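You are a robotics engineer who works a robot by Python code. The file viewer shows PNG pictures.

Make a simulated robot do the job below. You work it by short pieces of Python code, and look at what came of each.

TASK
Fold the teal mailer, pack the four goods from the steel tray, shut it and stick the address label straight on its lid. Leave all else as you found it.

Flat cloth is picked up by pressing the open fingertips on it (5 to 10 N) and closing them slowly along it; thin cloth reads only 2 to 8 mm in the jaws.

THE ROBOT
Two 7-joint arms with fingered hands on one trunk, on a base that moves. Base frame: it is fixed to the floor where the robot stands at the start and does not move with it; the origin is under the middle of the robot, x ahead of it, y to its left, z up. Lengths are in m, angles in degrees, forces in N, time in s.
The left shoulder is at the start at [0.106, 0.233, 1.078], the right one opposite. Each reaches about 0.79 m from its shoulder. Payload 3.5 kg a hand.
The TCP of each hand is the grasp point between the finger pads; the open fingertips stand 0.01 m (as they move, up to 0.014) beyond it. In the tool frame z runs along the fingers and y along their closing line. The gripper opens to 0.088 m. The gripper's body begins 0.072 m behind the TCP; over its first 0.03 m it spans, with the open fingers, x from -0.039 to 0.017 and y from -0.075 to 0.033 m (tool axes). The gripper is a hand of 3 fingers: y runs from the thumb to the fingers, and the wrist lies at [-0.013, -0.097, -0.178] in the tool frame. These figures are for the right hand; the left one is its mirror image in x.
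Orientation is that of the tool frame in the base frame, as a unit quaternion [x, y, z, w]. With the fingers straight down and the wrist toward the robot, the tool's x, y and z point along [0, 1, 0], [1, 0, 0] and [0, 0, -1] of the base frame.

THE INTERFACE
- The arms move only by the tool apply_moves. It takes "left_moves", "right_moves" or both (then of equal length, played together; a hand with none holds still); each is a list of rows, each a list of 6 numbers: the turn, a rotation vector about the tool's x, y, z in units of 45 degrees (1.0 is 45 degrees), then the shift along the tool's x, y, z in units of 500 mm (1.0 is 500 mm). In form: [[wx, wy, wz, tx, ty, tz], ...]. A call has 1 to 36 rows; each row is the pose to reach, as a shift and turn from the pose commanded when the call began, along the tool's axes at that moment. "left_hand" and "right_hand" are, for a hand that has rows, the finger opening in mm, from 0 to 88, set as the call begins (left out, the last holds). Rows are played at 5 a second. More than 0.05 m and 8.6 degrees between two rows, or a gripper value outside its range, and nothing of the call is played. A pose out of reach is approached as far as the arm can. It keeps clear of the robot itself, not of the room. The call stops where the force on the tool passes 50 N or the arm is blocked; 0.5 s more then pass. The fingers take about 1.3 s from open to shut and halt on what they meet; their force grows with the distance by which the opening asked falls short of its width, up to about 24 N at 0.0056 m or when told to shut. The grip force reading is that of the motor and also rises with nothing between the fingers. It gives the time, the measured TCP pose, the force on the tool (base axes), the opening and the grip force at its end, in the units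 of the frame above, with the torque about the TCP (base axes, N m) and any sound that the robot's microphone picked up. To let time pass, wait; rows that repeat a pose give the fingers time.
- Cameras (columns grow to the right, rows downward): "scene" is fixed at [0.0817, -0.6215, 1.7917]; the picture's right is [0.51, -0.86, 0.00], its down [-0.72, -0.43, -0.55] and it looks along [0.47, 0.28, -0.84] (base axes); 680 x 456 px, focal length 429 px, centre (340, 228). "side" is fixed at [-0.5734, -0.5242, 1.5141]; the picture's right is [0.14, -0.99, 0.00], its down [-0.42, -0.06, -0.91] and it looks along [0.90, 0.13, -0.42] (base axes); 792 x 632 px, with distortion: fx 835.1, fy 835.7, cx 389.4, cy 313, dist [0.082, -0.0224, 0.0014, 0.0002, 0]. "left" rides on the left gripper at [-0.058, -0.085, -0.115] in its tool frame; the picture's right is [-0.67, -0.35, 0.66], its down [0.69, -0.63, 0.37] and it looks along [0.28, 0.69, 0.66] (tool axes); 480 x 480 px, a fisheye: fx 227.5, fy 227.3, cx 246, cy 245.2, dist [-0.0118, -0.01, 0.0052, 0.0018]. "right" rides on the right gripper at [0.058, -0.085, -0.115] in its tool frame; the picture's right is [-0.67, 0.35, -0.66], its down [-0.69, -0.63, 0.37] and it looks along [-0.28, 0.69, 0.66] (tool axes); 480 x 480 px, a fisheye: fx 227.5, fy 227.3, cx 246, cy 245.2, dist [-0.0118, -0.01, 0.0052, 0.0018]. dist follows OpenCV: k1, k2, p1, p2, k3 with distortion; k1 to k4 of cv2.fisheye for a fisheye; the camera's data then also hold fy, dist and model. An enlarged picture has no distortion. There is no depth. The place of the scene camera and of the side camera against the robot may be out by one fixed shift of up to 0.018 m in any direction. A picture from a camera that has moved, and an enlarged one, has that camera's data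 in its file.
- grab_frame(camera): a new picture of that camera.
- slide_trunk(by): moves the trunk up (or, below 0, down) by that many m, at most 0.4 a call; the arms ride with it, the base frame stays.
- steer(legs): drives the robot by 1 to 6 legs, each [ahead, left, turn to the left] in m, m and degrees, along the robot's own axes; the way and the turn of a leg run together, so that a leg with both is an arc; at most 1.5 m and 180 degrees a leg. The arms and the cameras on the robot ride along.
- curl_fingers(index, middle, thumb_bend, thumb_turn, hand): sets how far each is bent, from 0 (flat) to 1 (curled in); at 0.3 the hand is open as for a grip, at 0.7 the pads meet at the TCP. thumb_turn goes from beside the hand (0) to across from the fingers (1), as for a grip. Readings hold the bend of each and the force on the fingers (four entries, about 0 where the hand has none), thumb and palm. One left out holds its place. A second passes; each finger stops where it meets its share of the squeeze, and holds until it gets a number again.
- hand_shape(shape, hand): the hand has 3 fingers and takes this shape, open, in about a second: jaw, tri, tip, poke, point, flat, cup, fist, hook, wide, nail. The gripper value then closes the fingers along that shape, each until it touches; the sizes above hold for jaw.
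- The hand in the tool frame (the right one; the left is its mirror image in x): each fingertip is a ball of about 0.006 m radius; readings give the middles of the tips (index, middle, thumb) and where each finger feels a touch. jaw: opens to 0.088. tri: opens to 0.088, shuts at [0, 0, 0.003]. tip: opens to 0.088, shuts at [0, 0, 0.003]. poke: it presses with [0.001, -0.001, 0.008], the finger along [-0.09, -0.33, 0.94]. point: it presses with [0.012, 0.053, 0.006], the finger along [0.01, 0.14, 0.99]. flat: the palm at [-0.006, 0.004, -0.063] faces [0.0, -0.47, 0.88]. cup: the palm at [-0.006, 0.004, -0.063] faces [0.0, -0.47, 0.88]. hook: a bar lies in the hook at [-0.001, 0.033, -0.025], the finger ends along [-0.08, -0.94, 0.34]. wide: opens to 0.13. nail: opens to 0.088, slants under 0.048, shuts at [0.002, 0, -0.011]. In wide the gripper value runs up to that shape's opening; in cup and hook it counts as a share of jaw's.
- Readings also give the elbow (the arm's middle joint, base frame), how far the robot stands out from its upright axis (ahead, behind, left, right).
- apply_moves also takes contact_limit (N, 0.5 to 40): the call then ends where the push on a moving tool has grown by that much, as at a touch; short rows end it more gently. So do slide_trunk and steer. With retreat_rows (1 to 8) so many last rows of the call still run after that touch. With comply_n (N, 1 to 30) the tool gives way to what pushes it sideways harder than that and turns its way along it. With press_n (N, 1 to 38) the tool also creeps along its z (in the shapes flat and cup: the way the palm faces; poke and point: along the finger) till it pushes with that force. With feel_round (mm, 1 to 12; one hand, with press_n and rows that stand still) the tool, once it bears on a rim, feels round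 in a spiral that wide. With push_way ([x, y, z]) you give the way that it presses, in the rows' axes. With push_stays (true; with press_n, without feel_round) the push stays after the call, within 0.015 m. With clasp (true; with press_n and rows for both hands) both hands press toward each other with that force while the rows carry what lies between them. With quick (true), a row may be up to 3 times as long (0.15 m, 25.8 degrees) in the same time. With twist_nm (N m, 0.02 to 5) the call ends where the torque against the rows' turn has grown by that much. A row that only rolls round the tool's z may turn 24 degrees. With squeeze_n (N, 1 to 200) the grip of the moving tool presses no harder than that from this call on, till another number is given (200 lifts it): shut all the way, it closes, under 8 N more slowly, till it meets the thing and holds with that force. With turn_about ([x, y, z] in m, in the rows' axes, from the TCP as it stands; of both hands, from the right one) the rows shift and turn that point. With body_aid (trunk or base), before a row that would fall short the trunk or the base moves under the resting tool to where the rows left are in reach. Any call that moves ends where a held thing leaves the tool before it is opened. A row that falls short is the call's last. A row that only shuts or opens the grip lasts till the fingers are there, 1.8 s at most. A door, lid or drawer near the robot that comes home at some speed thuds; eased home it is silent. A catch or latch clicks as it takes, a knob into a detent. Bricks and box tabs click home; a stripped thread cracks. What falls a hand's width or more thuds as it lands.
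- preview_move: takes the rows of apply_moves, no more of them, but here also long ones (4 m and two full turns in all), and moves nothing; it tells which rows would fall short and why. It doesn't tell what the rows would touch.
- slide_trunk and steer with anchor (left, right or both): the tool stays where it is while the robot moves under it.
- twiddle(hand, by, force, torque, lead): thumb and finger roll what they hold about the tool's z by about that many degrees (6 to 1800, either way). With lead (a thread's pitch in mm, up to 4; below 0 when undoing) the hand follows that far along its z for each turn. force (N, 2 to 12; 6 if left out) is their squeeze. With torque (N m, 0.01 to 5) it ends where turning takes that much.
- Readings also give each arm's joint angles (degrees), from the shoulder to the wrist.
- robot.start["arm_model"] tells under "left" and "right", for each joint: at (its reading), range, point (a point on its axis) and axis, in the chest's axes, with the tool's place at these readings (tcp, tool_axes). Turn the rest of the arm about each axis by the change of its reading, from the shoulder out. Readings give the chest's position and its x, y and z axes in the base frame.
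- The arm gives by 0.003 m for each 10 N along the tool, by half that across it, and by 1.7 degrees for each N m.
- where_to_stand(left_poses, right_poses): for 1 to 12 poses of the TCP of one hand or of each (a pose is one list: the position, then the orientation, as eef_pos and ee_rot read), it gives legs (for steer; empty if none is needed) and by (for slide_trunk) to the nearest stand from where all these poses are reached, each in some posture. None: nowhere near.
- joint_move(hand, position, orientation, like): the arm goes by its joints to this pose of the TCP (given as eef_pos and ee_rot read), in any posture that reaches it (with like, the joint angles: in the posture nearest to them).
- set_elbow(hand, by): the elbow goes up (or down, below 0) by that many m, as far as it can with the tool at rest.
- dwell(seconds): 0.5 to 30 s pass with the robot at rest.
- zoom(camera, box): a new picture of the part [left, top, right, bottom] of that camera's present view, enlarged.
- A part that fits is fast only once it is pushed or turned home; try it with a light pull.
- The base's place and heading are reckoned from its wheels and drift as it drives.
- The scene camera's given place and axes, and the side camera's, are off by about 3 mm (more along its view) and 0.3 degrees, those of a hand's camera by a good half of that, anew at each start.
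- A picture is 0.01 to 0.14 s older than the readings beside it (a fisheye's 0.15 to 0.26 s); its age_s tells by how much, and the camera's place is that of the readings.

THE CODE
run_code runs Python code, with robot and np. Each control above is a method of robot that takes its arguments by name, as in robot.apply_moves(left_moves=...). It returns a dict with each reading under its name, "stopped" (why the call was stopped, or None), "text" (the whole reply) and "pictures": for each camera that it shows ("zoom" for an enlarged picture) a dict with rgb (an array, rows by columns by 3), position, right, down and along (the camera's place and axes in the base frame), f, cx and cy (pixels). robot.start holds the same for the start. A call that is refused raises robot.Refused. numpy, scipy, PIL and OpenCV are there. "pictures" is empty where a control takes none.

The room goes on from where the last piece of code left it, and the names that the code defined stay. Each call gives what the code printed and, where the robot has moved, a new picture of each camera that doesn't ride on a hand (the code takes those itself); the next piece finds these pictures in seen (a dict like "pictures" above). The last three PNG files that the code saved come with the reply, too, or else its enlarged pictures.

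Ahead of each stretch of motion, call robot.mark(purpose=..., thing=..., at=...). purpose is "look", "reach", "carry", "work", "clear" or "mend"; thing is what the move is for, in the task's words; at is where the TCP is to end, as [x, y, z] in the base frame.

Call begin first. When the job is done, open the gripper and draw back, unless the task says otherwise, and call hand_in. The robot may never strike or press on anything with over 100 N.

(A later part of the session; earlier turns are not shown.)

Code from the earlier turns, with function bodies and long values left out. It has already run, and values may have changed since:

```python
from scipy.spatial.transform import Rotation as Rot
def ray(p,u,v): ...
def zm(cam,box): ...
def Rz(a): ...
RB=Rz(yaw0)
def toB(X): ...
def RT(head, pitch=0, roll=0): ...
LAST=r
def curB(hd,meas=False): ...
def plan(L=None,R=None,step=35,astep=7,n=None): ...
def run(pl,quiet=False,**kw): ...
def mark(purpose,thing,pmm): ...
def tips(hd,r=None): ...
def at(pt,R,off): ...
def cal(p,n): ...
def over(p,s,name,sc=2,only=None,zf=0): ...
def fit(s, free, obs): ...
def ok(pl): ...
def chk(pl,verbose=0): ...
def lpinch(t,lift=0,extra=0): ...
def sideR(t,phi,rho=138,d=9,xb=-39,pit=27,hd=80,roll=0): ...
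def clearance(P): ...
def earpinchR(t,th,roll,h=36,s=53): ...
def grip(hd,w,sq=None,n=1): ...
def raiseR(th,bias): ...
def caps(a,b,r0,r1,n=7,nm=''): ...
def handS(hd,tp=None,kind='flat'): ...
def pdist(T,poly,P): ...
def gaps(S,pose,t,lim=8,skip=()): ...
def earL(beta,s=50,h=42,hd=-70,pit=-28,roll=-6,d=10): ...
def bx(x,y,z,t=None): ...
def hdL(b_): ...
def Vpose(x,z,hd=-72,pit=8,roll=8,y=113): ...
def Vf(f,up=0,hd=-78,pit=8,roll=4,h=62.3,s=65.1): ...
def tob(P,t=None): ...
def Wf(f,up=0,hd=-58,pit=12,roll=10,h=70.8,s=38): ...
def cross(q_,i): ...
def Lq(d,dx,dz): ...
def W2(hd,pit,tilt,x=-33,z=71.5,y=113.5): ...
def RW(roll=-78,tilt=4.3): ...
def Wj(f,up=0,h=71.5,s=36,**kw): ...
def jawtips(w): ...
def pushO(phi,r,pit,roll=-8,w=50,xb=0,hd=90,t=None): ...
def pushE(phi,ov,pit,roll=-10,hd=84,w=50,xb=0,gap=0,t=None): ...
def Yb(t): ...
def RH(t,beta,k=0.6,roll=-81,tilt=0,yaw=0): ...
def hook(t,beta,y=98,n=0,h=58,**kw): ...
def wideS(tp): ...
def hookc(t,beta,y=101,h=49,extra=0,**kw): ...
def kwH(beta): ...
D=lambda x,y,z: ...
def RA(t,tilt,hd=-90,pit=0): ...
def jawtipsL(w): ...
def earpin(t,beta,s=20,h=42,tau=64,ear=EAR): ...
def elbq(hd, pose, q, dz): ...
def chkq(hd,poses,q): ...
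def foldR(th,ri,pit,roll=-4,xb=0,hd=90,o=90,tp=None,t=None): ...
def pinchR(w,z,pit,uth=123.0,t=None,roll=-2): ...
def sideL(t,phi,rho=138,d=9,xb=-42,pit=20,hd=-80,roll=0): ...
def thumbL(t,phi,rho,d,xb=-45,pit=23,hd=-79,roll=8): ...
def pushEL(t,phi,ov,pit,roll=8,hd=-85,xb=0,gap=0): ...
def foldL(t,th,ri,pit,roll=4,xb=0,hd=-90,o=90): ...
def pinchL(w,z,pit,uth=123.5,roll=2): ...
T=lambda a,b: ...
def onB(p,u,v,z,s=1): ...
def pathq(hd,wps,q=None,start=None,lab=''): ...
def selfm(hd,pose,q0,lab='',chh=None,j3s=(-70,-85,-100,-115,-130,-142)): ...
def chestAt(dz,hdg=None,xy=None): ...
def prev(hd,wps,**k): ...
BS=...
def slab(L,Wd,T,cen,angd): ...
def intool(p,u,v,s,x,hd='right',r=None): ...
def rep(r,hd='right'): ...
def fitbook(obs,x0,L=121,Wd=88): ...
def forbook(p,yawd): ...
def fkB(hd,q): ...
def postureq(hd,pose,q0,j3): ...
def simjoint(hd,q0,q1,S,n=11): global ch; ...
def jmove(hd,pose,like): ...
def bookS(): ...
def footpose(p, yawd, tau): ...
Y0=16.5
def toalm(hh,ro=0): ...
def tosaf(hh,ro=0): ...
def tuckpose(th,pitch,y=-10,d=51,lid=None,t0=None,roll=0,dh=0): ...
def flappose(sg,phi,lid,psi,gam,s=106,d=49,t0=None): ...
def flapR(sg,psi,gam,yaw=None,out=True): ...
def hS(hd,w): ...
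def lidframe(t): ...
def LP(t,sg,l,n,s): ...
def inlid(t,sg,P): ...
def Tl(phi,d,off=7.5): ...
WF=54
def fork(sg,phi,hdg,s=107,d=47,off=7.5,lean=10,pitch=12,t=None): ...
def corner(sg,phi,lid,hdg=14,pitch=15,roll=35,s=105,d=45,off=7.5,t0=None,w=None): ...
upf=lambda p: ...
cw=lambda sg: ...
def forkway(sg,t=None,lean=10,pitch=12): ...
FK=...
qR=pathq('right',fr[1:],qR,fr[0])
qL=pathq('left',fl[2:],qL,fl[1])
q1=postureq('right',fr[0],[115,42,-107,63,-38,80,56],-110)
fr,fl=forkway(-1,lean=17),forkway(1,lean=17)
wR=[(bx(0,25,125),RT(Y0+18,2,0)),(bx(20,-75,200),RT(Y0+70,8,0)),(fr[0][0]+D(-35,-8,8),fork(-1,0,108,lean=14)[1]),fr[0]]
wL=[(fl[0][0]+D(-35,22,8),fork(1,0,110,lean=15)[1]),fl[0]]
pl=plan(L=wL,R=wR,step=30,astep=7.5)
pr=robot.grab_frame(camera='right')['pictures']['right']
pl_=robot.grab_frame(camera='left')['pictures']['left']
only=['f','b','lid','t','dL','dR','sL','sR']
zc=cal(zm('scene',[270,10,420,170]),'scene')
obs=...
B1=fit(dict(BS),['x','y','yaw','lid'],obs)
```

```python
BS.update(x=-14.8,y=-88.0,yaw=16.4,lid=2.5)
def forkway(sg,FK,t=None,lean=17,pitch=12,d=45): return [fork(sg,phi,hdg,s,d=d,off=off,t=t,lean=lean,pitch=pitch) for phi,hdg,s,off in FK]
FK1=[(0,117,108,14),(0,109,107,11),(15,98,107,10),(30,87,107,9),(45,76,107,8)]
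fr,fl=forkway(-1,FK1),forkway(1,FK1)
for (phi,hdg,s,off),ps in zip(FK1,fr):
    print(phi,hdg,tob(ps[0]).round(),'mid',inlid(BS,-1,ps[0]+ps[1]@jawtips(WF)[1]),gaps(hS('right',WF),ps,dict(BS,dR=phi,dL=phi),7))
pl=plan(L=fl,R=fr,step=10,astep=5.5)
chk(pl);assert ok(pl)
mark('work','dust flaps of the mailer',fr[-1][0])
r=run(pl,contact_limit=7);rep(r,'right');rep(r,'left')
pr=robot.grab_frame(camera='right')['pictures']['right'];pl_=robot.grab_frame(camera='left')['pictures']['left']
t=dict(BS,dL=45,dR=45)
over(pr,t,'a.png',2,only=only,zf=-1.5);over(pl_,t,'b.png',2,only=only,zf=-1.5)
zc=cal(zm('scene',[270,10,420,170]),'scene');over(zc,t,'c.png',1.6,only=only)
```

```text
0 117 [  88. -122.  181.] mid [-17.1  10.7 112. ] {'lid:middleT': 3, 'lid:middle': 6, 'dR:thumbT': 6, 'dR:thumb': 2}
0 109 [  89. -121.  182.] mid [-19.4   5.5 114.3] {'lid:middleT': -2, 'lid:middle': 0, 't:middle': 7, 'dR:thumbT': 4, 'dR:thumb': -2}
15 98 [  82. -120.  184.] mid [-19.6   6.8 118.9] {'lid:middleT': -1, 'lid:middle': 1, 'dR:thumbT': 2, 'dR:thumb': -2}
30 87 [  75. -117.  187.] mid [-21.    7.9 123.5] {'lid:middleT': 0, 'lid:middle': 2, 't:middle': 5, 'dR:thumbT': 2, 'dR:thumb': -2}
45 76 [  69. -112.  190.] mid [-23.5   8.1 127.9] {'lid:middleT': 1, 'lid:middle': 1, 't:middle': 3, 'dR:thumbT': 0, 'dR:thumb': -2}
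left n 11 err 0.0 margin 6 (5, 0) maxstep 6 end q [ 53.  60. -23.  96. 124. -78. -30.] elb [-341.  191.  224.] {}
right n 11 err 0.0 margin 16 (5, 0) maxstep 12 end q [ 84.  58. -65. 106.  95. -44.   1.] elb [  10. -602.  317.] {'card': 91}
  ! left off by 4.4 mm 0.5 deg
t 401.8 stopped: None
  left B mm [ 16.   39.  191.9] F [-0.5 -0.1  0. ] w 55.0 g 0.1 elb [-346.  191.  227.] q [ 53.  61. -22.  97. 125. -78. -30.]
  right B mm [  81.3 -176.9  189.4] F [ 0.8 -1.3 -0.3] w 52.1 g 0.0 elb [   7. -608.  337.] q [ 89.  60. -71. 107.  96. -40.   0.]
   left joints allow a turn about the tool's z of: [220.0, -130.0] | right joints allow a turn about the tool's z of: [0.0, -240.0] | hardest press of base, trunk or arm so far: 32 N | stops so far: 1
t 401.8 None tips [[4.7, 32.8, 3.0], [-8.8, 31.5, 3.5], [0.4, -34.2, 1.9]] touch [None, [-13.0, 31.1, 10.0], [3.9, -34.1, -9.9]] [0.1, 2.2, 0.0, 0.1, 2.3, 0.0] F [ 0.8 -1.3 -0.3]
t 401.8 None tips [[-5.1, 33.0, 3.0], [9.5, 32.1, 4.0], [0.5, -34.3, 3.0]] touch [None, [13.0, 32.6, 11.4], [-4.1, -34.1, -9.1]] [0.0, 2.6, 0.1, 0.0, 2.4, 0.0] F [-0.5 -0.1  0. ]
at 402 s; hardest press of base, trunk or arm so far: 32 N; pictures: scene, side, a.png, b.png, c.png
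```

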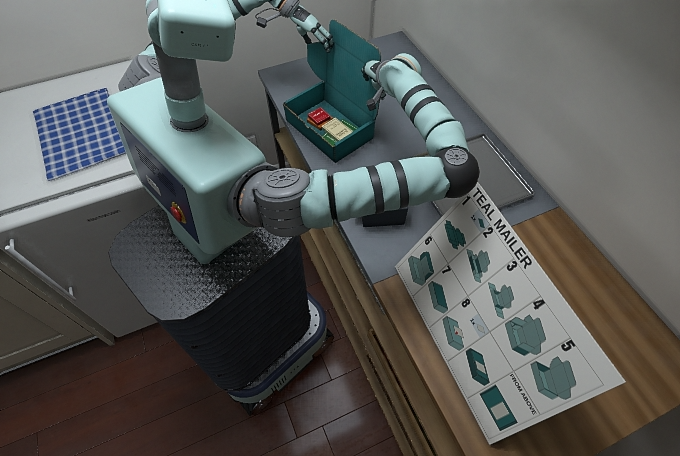

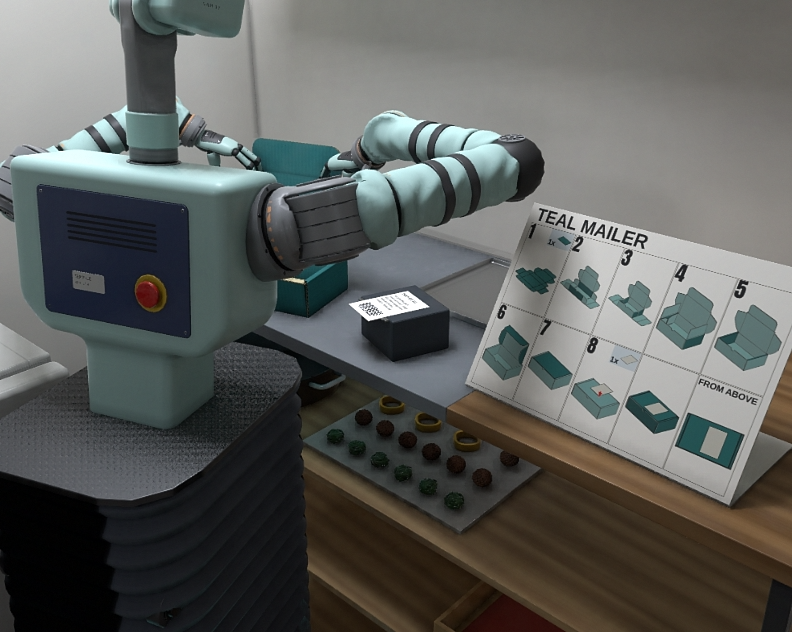

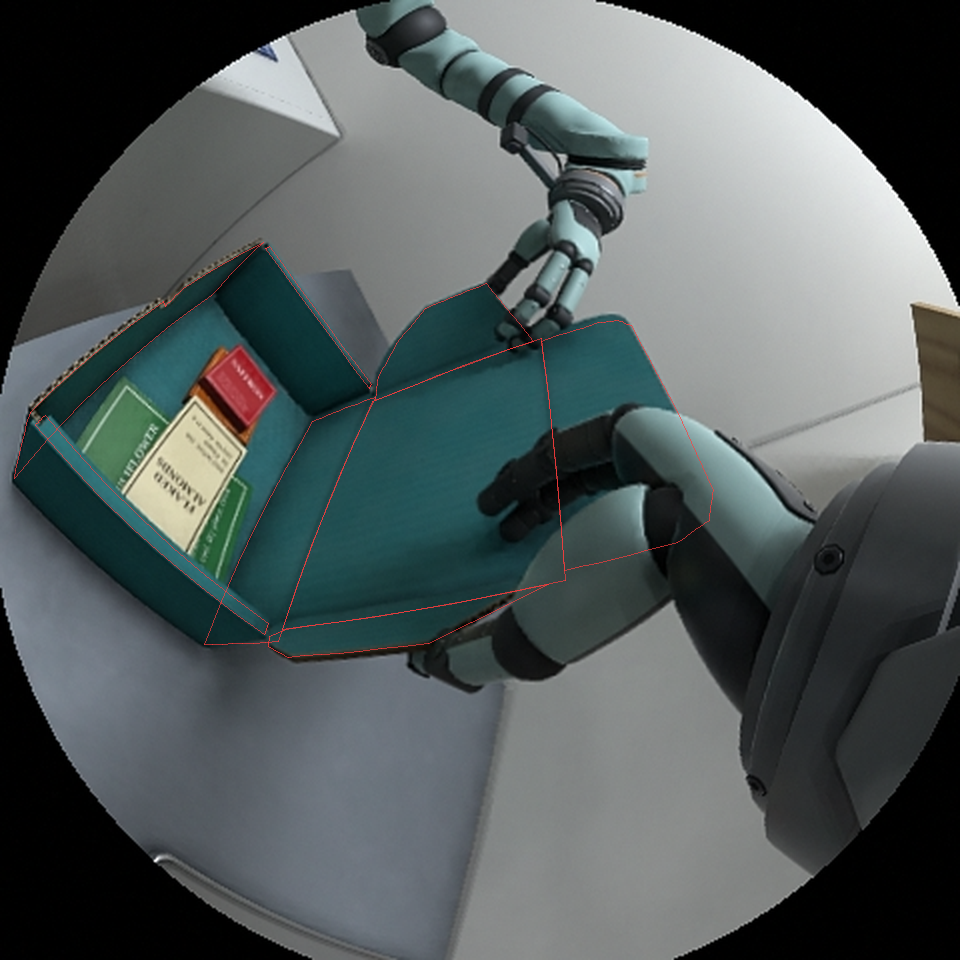

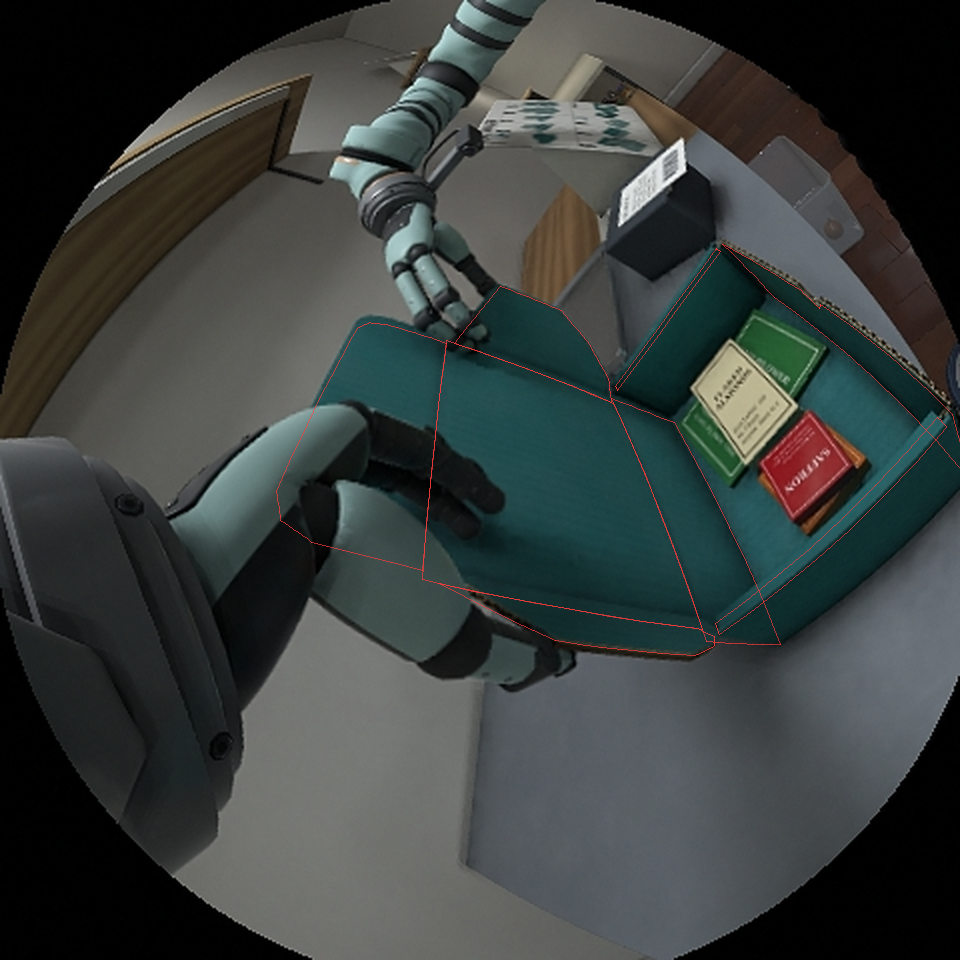

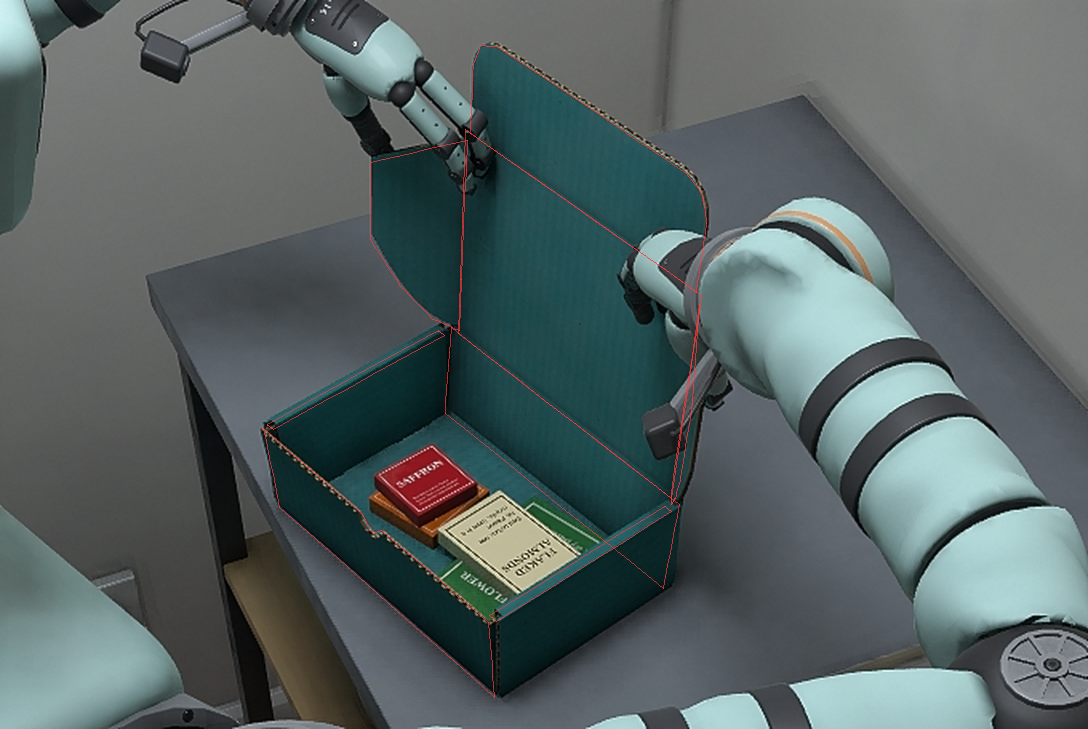

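```python
FK2=[(60,69,107,7.5),(75,65,107,7.5),(90,65,107,7.5),(102,65,107,7.5),(112,65,107,7.5)]
fr,fl=forkway(-1,FK2),forkway(1,FK2)
for (phi,hdg,s,off),ps in zip(FK2,fr):
    print(phi,hdg,tob(ps[0]).round(),'mid',inlid(BS,-1,ps[0]+ps[1]@jawtips(WF)[1]),gaps(hS('right',WF),ps,dict(BS,dR=phi,dL=phi),7))
pl=plan(L=fl,R=fr,step=7,astep=5.5)
chk(pl);assert ok(pl)
mark('work','dust flaps of the mailer',fr[-1][0])
r=run(pl,contact_limit=5);rep(r,'right');rep(r,'left')
def look(t,zf=-1.5,box=[270,10,420,170]):
    global pr,pl_,zc
    pr=robot.grab_frame(camera='right')['pictures']['right'];pl_=robot.grab_frame(camera='left')['pictures']['left']
    over(pr,t,'a.png',2,only=only,zf=zf);over(pl_,t,'b.png',2,only=only,zf=zf)
    zc=cal(zm('scene',box),'scene');over(zc,t,'c.png',1.6,only=only,zf=zf)
look(dict(BS,dL=112,dR=112))
```

```text
60 69 [  64. -105.  192.] mid [-28.5  10.4 130.5] {'lid:middleT': 3, 'lid:middle': 3, 't:middle': 4, 'dR:thumbT': 0, 'dR:thumb': -1}
75 65 [ 59. -96. 193.] mid [-36.3  13.  132. ] {'lid:middleT': 6, 'lid:middle': 6, 't:middle': 6, 'dR:thumbT': 0, 'dR:thumb': 1}
90 65 [ 56. -84. 193.] mid [-47.7  16.5 132. ] {'dR:thumbT': 0, 'dR:thumb': 1}
102 65 [ 55. -75. 193.] mid [-57.2  17.1 132. ] {'dR:thumbT': 0, 'dR:thumb': 2}
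112 65 [ 56. -67. 193.] mid [-65.1  16.1 132. ] {'dR:thumbT': 0, 'dR:thumb': 3}
left n 7 err 0.0 margin 36 (4, 6) maxstep 7 end q [ 53.  60. -26. 108. 105. -66. -10.] elb [-345.  189.  219.] {}
right n 7 err 0.0 margin 32 (4, 2) maxstep 15 end q [ 88.  51. -68. 110.  70. -49.  36.] elb [  15. -568.  320.] {'card': 100}
  ! left off by 2.7 mm 0.2 deg
t 404.3 stopped: None
  left B mm [ 18.   -6.6 192.9] F [-0.2  2.8  0.8] w 53.9 g 0.0 elb [-350.  193.  223.] q [ 52.  61. -25. 110. 106. -65. -10.]
  right B mm [  57.5 -137.7  193.3] F [ 0.8 -1.9 -0.3] w 54.3 g 0.0 elb [  16. -572.  330.] q [ 89.  53. -70. 112.  69. -48.  38.]
   left joints allow a turn about the tool's z of: [240.0, -110.0] | right joints allow a turn about the tool's z of: [90.0, -260.0] | hardest press of base, trunk or arm so far: 32 N | stops so far: 1
t 404.3 None tips [[4.7, 32.8, 3.0], [-8.5, 33.7, 4.5], [0.0, -33.5, 2.4]] touch [None, None, [0.8, -29.3, 3.4]] [0.0, 0.1, 0.0, 0.0, 2.1, 0.1] F [ 0.8 -1.9 -0.3]
t 404.3 None tips [[-5.1, 33.0, 3.0], [8.8, 32.8, 4.3], [-0.2, -33.6, 2.4]] touch [None, None, [-2.1, -28.9, 3.7]] [0.1, 0.1, 0.0, 0.0, 2.2, 0.0] F [-0.2  2.8  0.8]
at 404 s; hardest press of base, trunk or arm so far: 32 N; pictures: scene, side, a.png, b.png, c.png
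```

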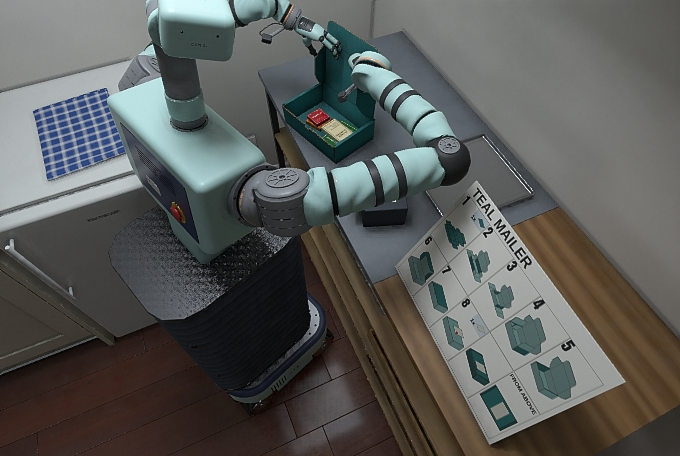

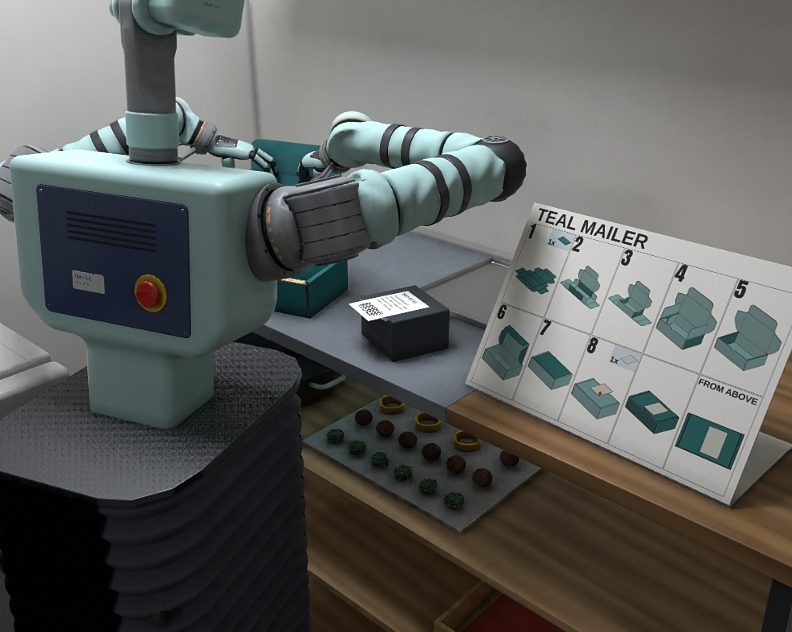

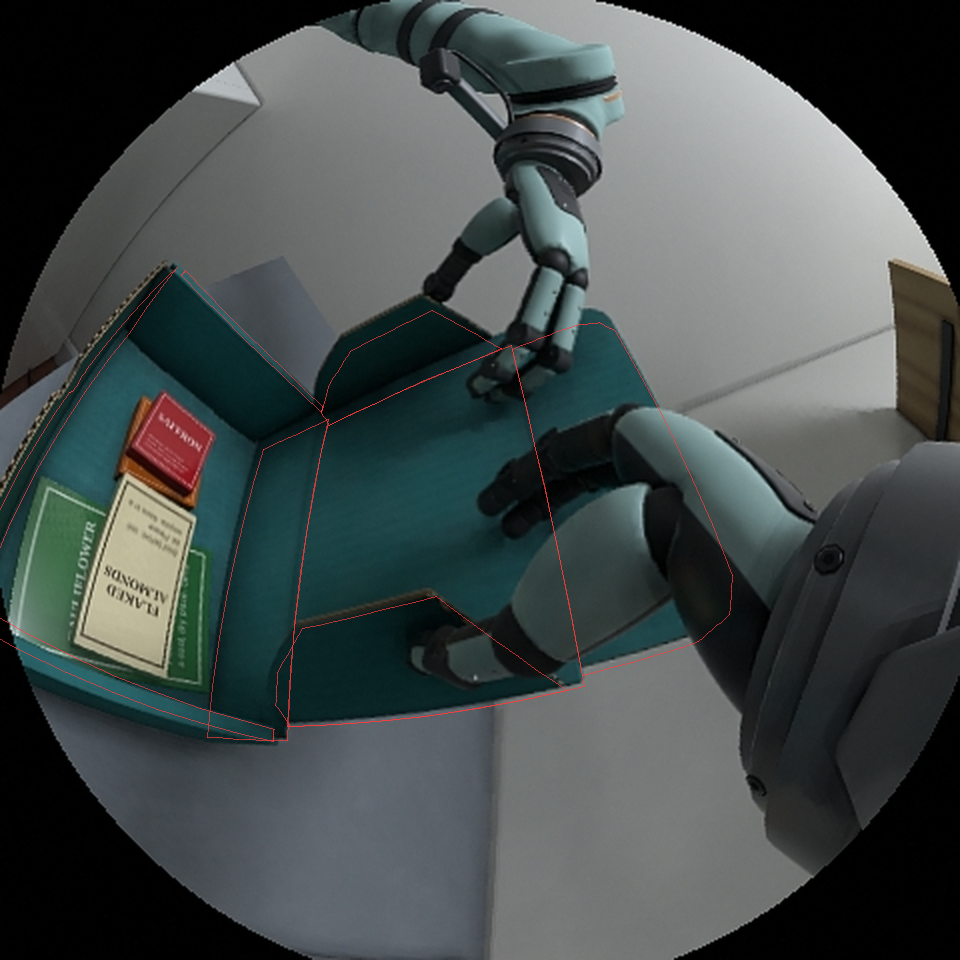

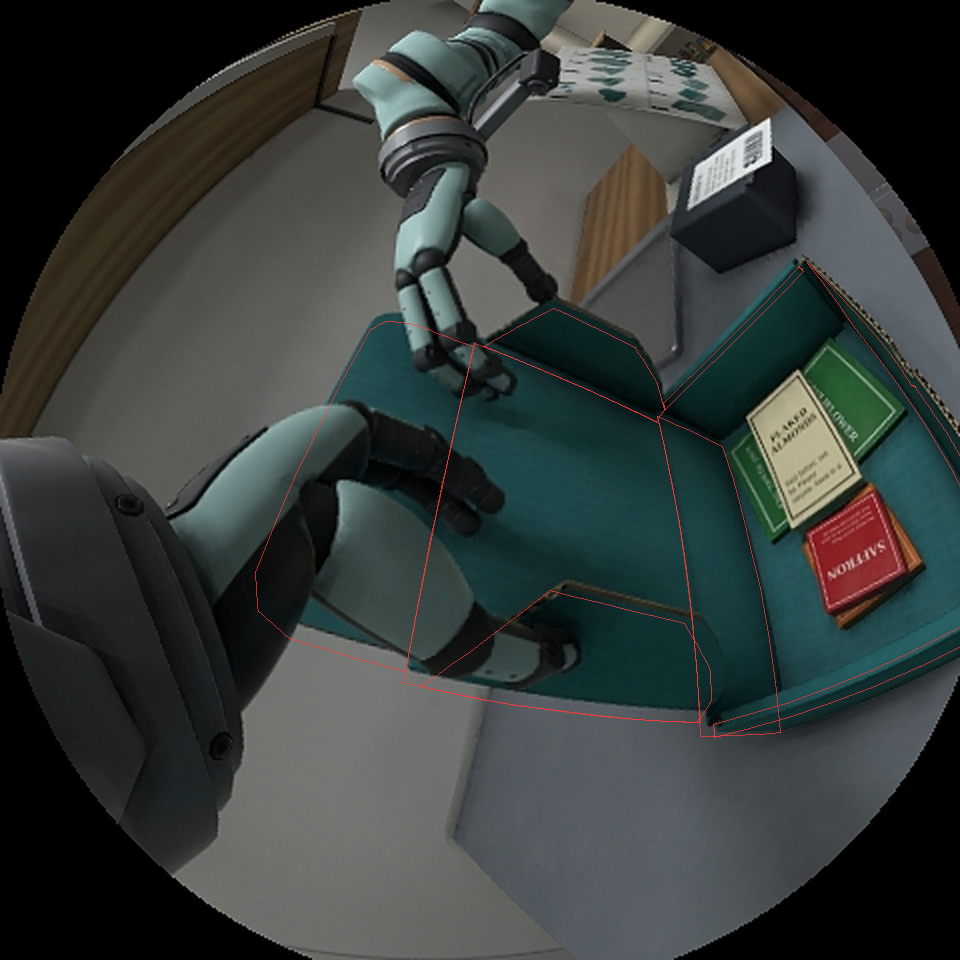

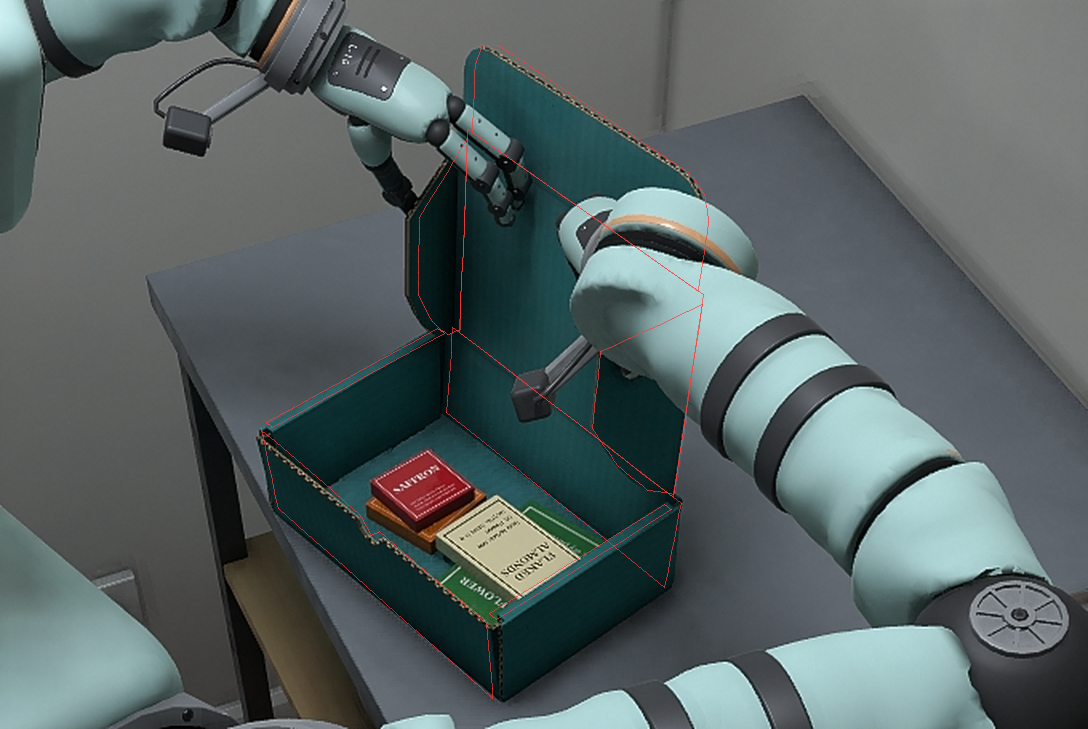

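```python
obs=[(pr,2,'dR',261,-166,-1.5,433,591),(pr,2,'dR',207,-166,-1.5,296,623),(pr,2,'dL',261,166,-1.5,424,294),(pr,2,'dL',207,166,-1.5,346,339),
(pl_,2,'dL',261,166,-1.5,566,582),(pl_,2,'dL',207,166,-1.5,700,613),(pl_,2,'dR',261,-166,-1.5,556,299),(pl_,2,'dR',207,-166,-1.5,640,340),
(pr,2,'f',-144.5,113,-1.5,166,262),(pl_,2,'f',-144.5,-113,-1.5,806,258),(pr,2,'lid',288.5,-105.5,-1.5,580,680),(pl_,2,'lid',288.5,105.5,-1.5,409,668),
(zc,1.6,'dL',261,166,-1.5,408,213),(zc,1.6,'dL',207,166,-1.5,408,293),(zc,1.6,'f',-144.5,113,-1.5,260,432),(zc,1.6,'f',-144.5,-113,-1.5,498,625)]
B1=fit(dict(BS,dL=110,dR=110),['x','y','yaw','lid','b','dL','dR'],obs)
for hd,sg in(('right',-1),('left',1)): print(hd,[inlid(B1,sg,x) for x in tips(hd)])
```

```text
{'x': -16.4, 'y': -91.0, 'yaw': 17.6, 'lid': -3.9, 'b': 88.1, 'dL': 109.1, 'dR': 112.9} res [0.7 1.1 2.3 2.1 1.  1.2 1.7 1.3 3.5 2.1 2.7 3.6 3.8 3.5 2.7 4.6]
right [array([-70.1,  24.4, 128.1]), array([-65.4,  12.5, 131.7]), array([ -9.6,  41.9, 106.7])]
left [array([-67.6,  24. , 127.6]), array([-62. ,  11.8, 131.4]), array([ -5.9,  38.8, 106.6])]
at 404 s; hardest press of base, trunk or arm so far: 32 N; pictures: none, as the robot has not moved
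```

```python
BS.update(x=-16.2,y=-90.5,yaw=17.3,lid=-2.5,b=86.5)
Y0=BS['yaw']
FK3=[(90,65,108,7.5),(70,67,111,8),(56,70,124,9),(52,66,146,9)]
rr,rl=forkway(-1,FK3),forkway(1,FK3)
tw0=tuckpose(0,15,y=-30,roll=25)
pre=(tw0[0]+[0,0,30],tw0[1])
wR=rr+[(LP(BS,-1,-10,42,185),RT(Y0+40,14,18)),(LP(BS,-1,-50,30,232),RT(Y0+12,15,24)),pre]
cs=corner(1,55,BS['lid'],42,8,d=45)
sb=(cs[0]+D(0,38,14),cs[1])
wL=rl+[(rl[-1][0]+D(-5,48,6),RT(Y0-55,10,-26)),sb]
pl=plan(L=wL,R=wR,step=16,astep=6.5)
chk(pl,3)
t=dict(BS,dL=62,dR=62)
for hd in pl:
    S=hS(hd,48)
    for i,ps in enumerate(pl[hd]):
        g=gaps(S,ps,t,7)
        if g: print(hd,i,tob(ps[0]).round(),g)
qR=pathq('right',wR)
tw=[tuckpose(th,pi,y=-30,roll=25) for th,pi in [(0,15),(40,45),(80,62),(120,75)]]
qR=pathq('right',tw,qR,pre)
```

```text
0 [ 14.   2. 195.] [ 52.  62. -25. 109. 107. -65. -11.] [-355.  194.  223.]
   3 [ 15.  32. 208.] [ 54.  63. -23. 102. 118. -72. -21.] [-353.  196.  233.]
   6 [ 18.  43. 232.] [ 58.  64. -24.  99. 121. -74. -14.] [-347.  198.  251.]
   9 [ 12.  58. 234.] [ 63.  64. -28.  88. 135. -84.  -8.] [-336.  196.  267.]
   12 [  5.  74. 236.] [ 68.  64. -33.  77. 147. -95.  -1.] [-321.  191.  280.]
   15 [  6.  82. 221.] [ 68.  62. -36.  70. 152. -97.   5.] [-316.  189.  276.]
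left n 18 err 0.0 margin 10 (5, 14) maxstep 5 end q [ 65.  62. -36.  71. 150. -90.   8.] elb [-322.  190.  263.] {}
   0 [  60. -151.  195.] [ 89.  55. -70. 112.  72. -45.  34.] [  12. -583.  331.]
   3 [  82. -175.  218.] [ 91.  60. -70. 109.  88. -42.  16.] [   5. -604.  348.]
   6 [  80. -172.  240.] [ 94.  60. -70. 107.  92. -45.  30.] [   4. -601.  362.]
   9 [  70. -167.  253.] [ 96.  60. -70. 106.  98. -47.  45.] [   3. -598.  371.]
   12 [  67. -148.  276.] [101.  58. -72. 107.  88. -51.  75.] [   3. -582.  389.]
   15 [  72. -117.  303.] [108.  51. -74. 105.  79. -66. 108.] [   1. -541.  413.]
right n 18 err 0.0 margin 32 (4, 0) maxstep 13 end q [111.  44. -77.  99.  77. -74. 121.] elb [  -0. -501.  418.] {'card': 106}
left 1 [ 57.  91. 196.] {'dL:thumbT': 2, 'dL:thumb': -1}
left 2 [ 61. 101. 200.] {'lid:middleT': 6, 'lid:middle': 6, 't:middle': 7, 'dL:thumbT': -6, 'dL:thumb': -6}
left 3 [ 66. 108. 208.] {'lid:middleT': 3, 'lid:middle': 5, 't:middleT': 3, 't:middle': 3, 'dL:thumbT': 3, 'dL:thumb': 5}
left 4 [ 70. 110. 219.] {'lid:middleT': 7, 't:middleT': -1, 't:middle': 0}
left 5 [ 73. 111. 231.] {'t:middleT': -4, 't:middle': -3}
left 6 [ 73. 117. 232.] {'t:middleT': -4, 't:middle': -4}
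left 7 [ 72. 122. 233.] {'t:index': 7, 't:middleT': -4, 't:middle': -6}
left 8 [ 71. 128. 233.] {'t:index': 5, 't:middleT': -2, 't:middle': -7}
left 9 [ 71. 134. 234.] {'t:index': 4, 't:middleT': 4, 't:middle': -4}
left 10 [ 70. 139. 235.] {'t:index': 3, 't:middle': 2}
left 11 [ 70. 145. 236.] {'t:index': 6}
right 1 [ 58. -95. 197.] {'dR:thumbT': -3, 'dR:thumb': -6}
right 2 [  64. -105.  205.] {'lid:middleT': 4, 'lid:middle': 5, 't:middleT': 4, 't:middle': 4, 'dR:thumbT': 0, 'dR:thumb': 0}
right 3 [  69. -110.  218.] {'lid:middleT': 6, 't:middleT': 0, 't:middle': 0}
right 4 [  73. -111.  232.] {'t:middleT': -4, 't:middle': -3}
right 5 [  70. -109.  236.] {'t:middleT': -2, 't:middle': -3}
right 6 [  67. -106.  240.] {'t:middleT': -1, 't:middle': -3}
right 7 [  65. -104.  244.] {'t:middleT': 0, 't:middle': -4}
right 8 [  62. -101.  249.] {'t:middleT': 2, 't:middle': -4}
right 9 [ 59. -99. 253.] {'t:middleT': 4, 't:middle': -4}
right 10 [ 56. -96. 257.] {'t:middleT': 6, 't:middle': -3}
right 11 [ 59. -89. 266.] {'t:index': 6, 't:middleT': 3, 't:middle': -3}
right 12 [ 62. -80. 276.] {'t:middleT': -1, 't:middle': -2}
right 13 [ 66. -70. 287.] {'t:middleT': 3}
 n 14 err 0 mar 32 [110.  44. -77. 100.  77. -74. 121.] elb [   1. -500.  416.] wr [ -15. -214.  424.] d 422 {'card': 112}
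 n 10 err 0 mar 13 [  87.   32.  -99.  113.   -3. -115.  159.] elb [  11. -473.  266.] wr [-107. -242.  142.] d 374 {'disp': 103}
at 404 s; hardest press of base, trunk or arm so far: 32 N; pictures: none, as the robot has not moved
```

```python
def forkT(sg,l,n,s,hdg,lean=17,pitch=12):
    R=Rz(np.radians(BS['yaw']))@Rot.from_euler('y',-lean,degrees=True).as_matrix()@RT(-sg*hdg,pitch,0)
    return at(LP(BS,sg,l,n,s),R,jawtips(WF)[2])
RL=[(7,44,108,65),(24,46,112,65),(36,50,128,65),(44,55,148,64)]
rr,rl=[forkT(-1,*a) for a in RL],[forkT(1,*a) for a in RL]
wR=rr+[(LP(BS,-1,-10,56,190),RT(Y0+42,14,14)),(LP(BS,-1,-50,42,234),RT(Y0+14,15,22)),pre]
wL=rl+[(rl[-1][0]+D(-2,50,0),RT(Y0-58,10,-16)),sb]
pl=plan(L=wL,R=wR,step=16,astep=6.5)
chk(pl)
for hd in pl:
    S=hS(hd,50)
    for i,ps in enumerate(pl[hd]):
        g=gaps(S,ps,t,8)
        if g: print(hd,i,tob(ps[0]).round(),g)
print(ok(pl))
```

```text
left n 18 err 0.0 margin 14 (5, 17) maxstep 5 end q [ 64.  62. -36.  71. 150. -90.   8.] elb [-322.  190.  262.] {}
right n 18 err 0.0 margin 28 (4, 4) maxstep 12 end q [110.  44. -77.  99.  77. -74. 121.] elb [   0. -501.  416.] {'card': 106}
left 0 [ 57.  79. 195.] {'dL:thumb': 8}
left 1 [ 55.  91. 197.] {'dL:thumbT': 2, 'dL:thumb': 0}
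left 2 [ 54. 102. 201.] {'dL:thumbT': -6, 'dL:thumb': -7}
left 3 [ 53. 109. 210.] {'dL:thumbT': -2, 'dL:thumb': 3}
right 0 [ 56. -81. 195.] {'dR:thumb': 7}
right 1 [ 55. -96. 198.] {'dR:thumbT': -2, 'dR:thumb': -4}
right 2 [  53. -107.  207.] {'dR:thumbT': -5, 'dR:thumb': 0}
True
at 404 s; hardest press of base, trunk or arm so far: 32 N; pictures: scene, side
```

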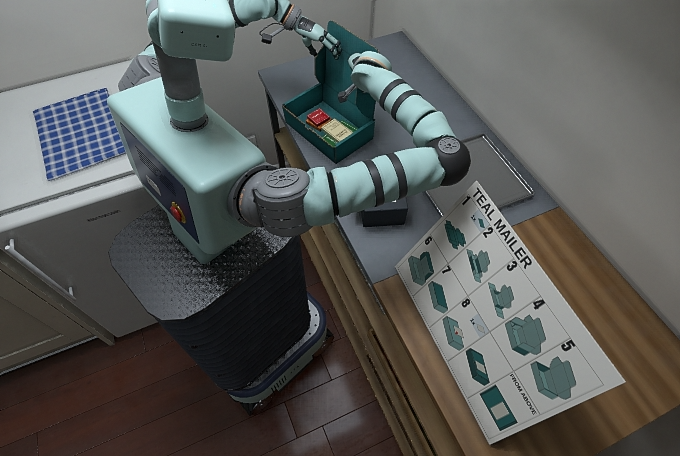

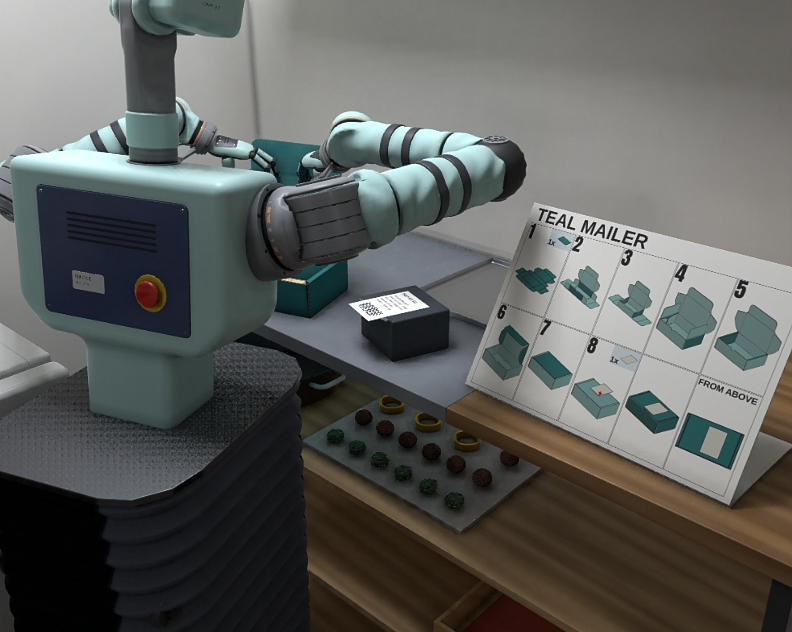

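```python
mark('reach','tuck flap of the mailer',pre[0])
r=run(pl,left_hand=48,right_hand=48)
look(dict(BS,dL=62,dR=62))
```

```text
! left off by 3.6 mm 0.3 deg
  ! right off by 3.4 mm 0.4 deg
t 409.0 stopped: None
  left B mm [ 10.1  84.2 199.9] F [0.2 0.  0.2] w 48.9 g 0.0 elb [-330.  193.  264.] q [ 63.  64. -35.  74. 150. -89.   8.]
  right B mm [ 83.9 -90.2 299.9] F [-0.3  0.2 -0.6] w 48.1 g 0.0 elb [  -0. -502.  419.] q [112.  45. -78. 101.  77. -74. 122.]
   left joints allow a turn about the tool's z of: [30.0, -130.0] | right joints allow a turn about the tool's z of: [80.0, -50.0] | hardest press of base, trunk or arm so far: 32 N | stops so far: 1
at 409 s; hardest press of base, trunk or arm so far: 32 N; pictures: scene, side, a.png, b.png, c.png
```

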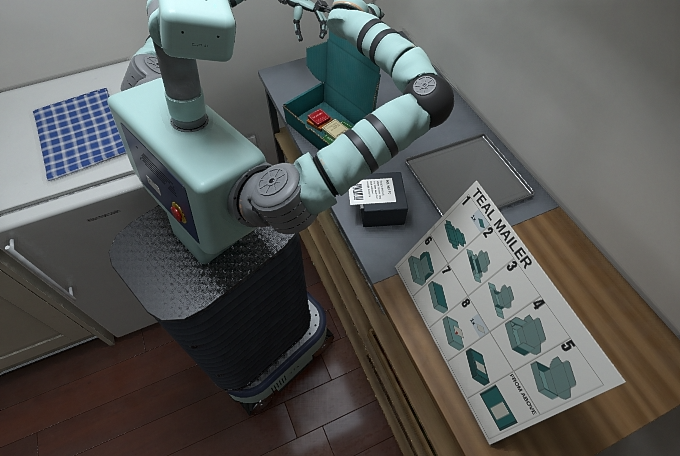

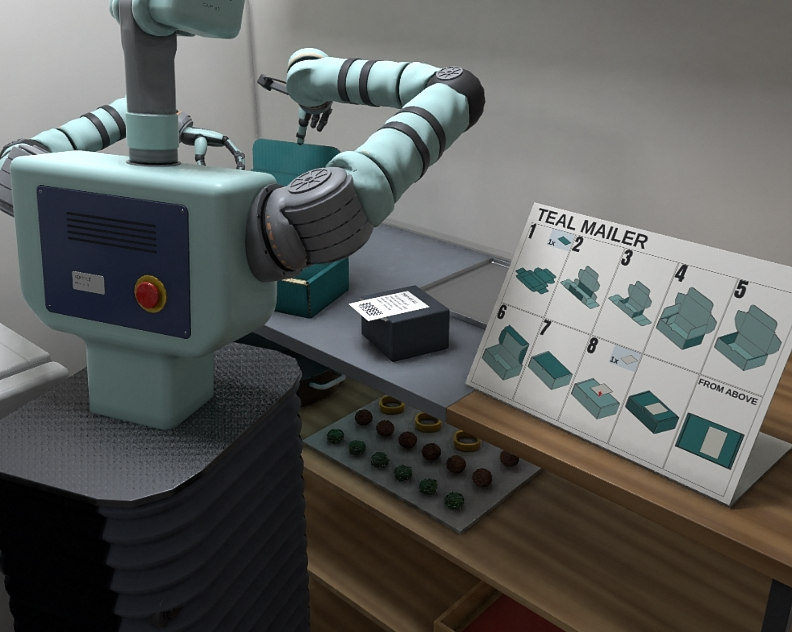

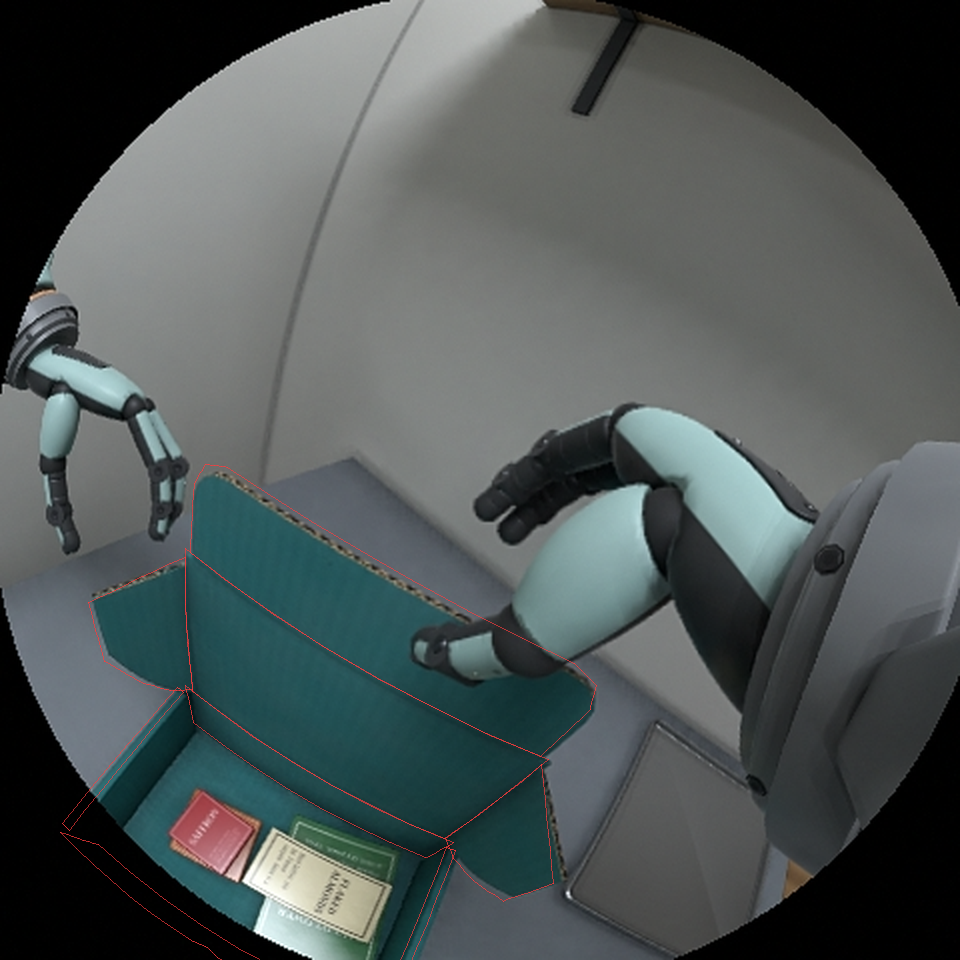

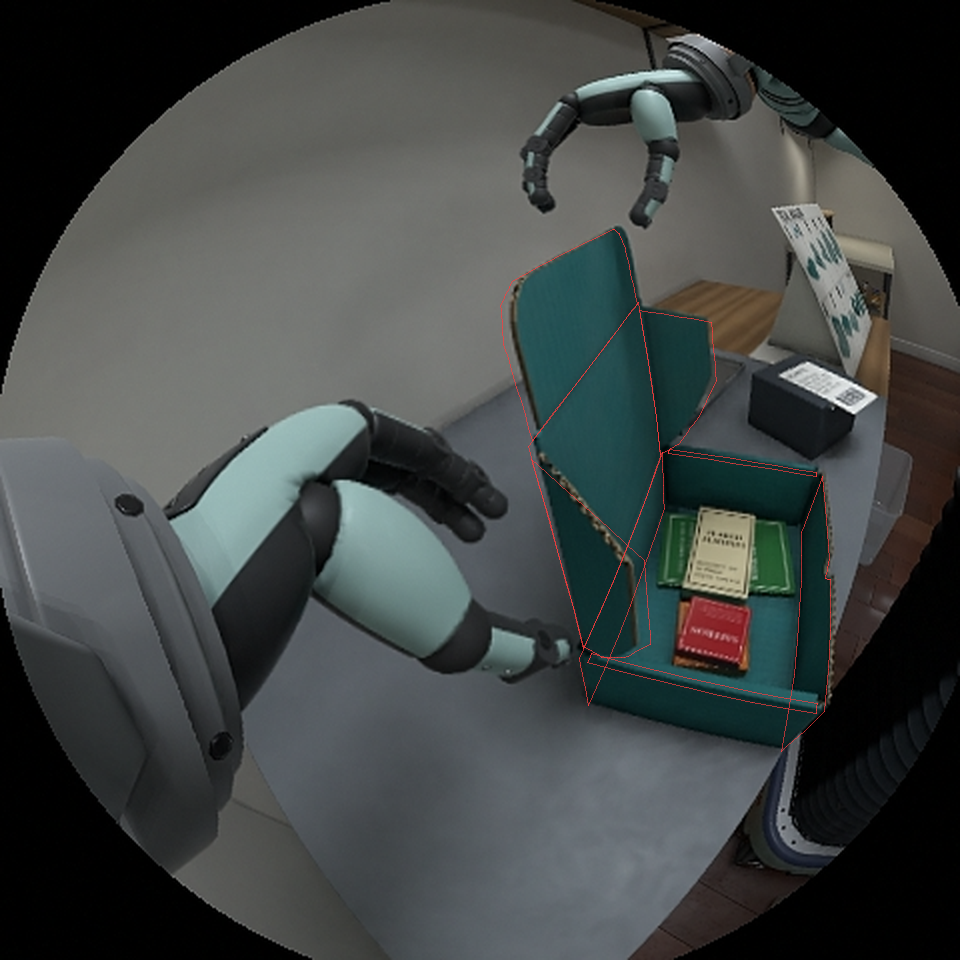

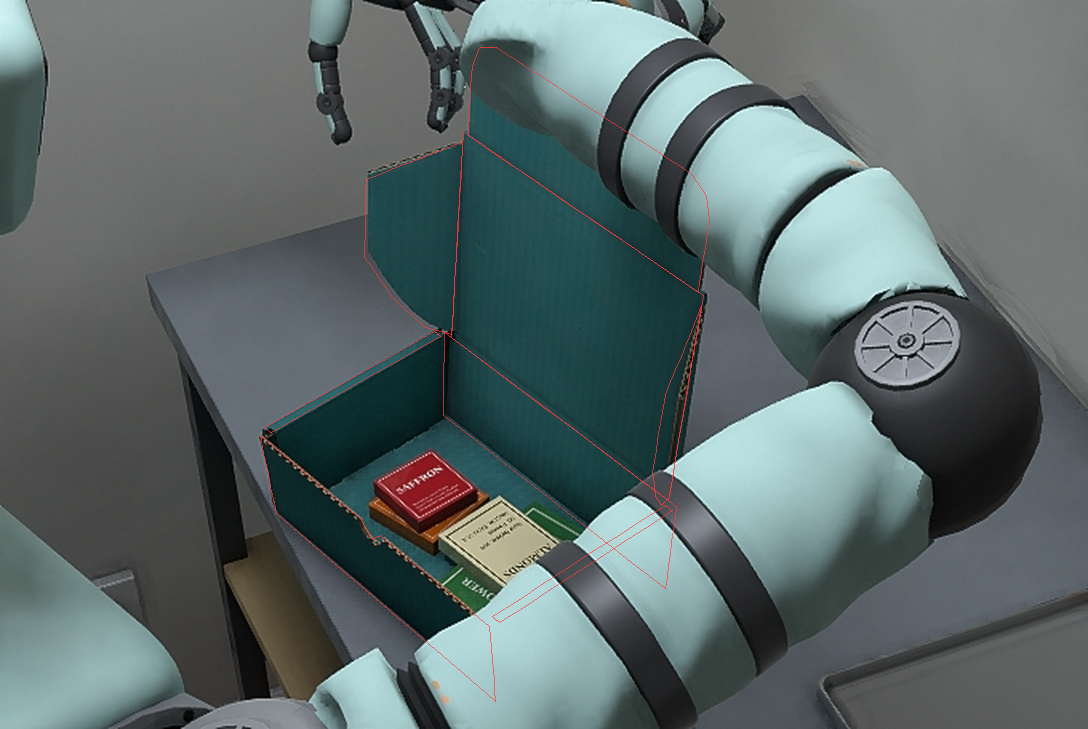

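```python
obs=[(pr,2,'dL',261,166,-1.5,93,602),(pr,2,'dR',261,-166,-1.5,564,878),(pr,2,'dR',207,-166,-1.5,512,897),(pr,2,'lid',288.5,105.5,-1.5,187,553),(pr,2,'lid',288.5,-105.5,-1.5,547,762),
(pl_,2,'dL',261,166,-1.5,629,565),(pl_,2,'dL',207,166,-1.5,637,645),(pl_,2,'dR',261,-166,-1.5,712,321),(pl_,2,'dR',207,-166,-1.5,715,378),(pl_,2,'lid',288.5,105.5,-1.5,536,441),(pl_,2,'f',-144.5,113,-1.5,828,706),(pl_,2,'f',-144.5,-113,-1.5,824,472),(pl_,2,'t',332,101,-1.5,514,330),
(zc,1.6,'dL',261,166,-1.5,368,175),(zc,1.6,'f',-144.5,113,-1.5,262,436)]
B1=fit(dict(BS,dL=55,dR=55),['x','y','yaw','lid','b','dL','dR'],obs)
BS.update({k:B1[k] for k in('x','y','yaw','lid','b','dL','dR')});Y0=BS['yaw']
print([inlid(BS,-1,x) for x in tips('right')])
# finger joints as seen by the other hand's camera, in the right tool's x=0 plane
p,R=curB('right',True)
for nm,u,v in [('tip',543,201),('dip',533,177),('pip',535,149),('mcp',570,104),('ttip',641,214),('tip2',657,188),('tmcp',664,150)]:
    oo,dd=ray(pl_,(u+.5)/2-.5,(v+.5)/2-.5);a=R.T@(toB(oo)*1000-p);b=R.T@(RB.T@dd);x0=5 if nm[:2]!='tt' and nm not in('tip2','tmcp') else 2
    print(nm,(a+b*(x0-a[0])/b[0]).round())
print(LAST['right_fingertips'])
```

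```text
{'x': -16.1, 'y': -94.4, 'yaw': 17.4, 'lid': 2.2, 'b': 83.1, 'dL': 55.3, 'dR': 59.4} res [1.9 3.1 1.9 1.2 3.6 1.6 1.7 2.2 1.7 1.4 0.5 2.2 4.2 1.5 1.9]
[array([-85.6, -24.3, 240.3]), array([-73.1, -26.1, 234.9]), array([-80.7,  32.8, 218. ])]
tip [ 5. 30.  4.]
dip [  5.  40. -11.]
pip [  5.  44. -32.]
mcp [  5.  29. -70.]
ttip [  2. -28.   0.]
tip2 [  2. -34. -19.]
tmcp [  2. -33. -46.]
[[0.005, 0.0303, 0.0032], [-0.0088, 0.0301, 0.003], [0.0001, -0.031, 0.0028]]
at 409 s; hardest press of base, trunk or arm so far: 32 N; pictures: none, as the robot has not moved
```

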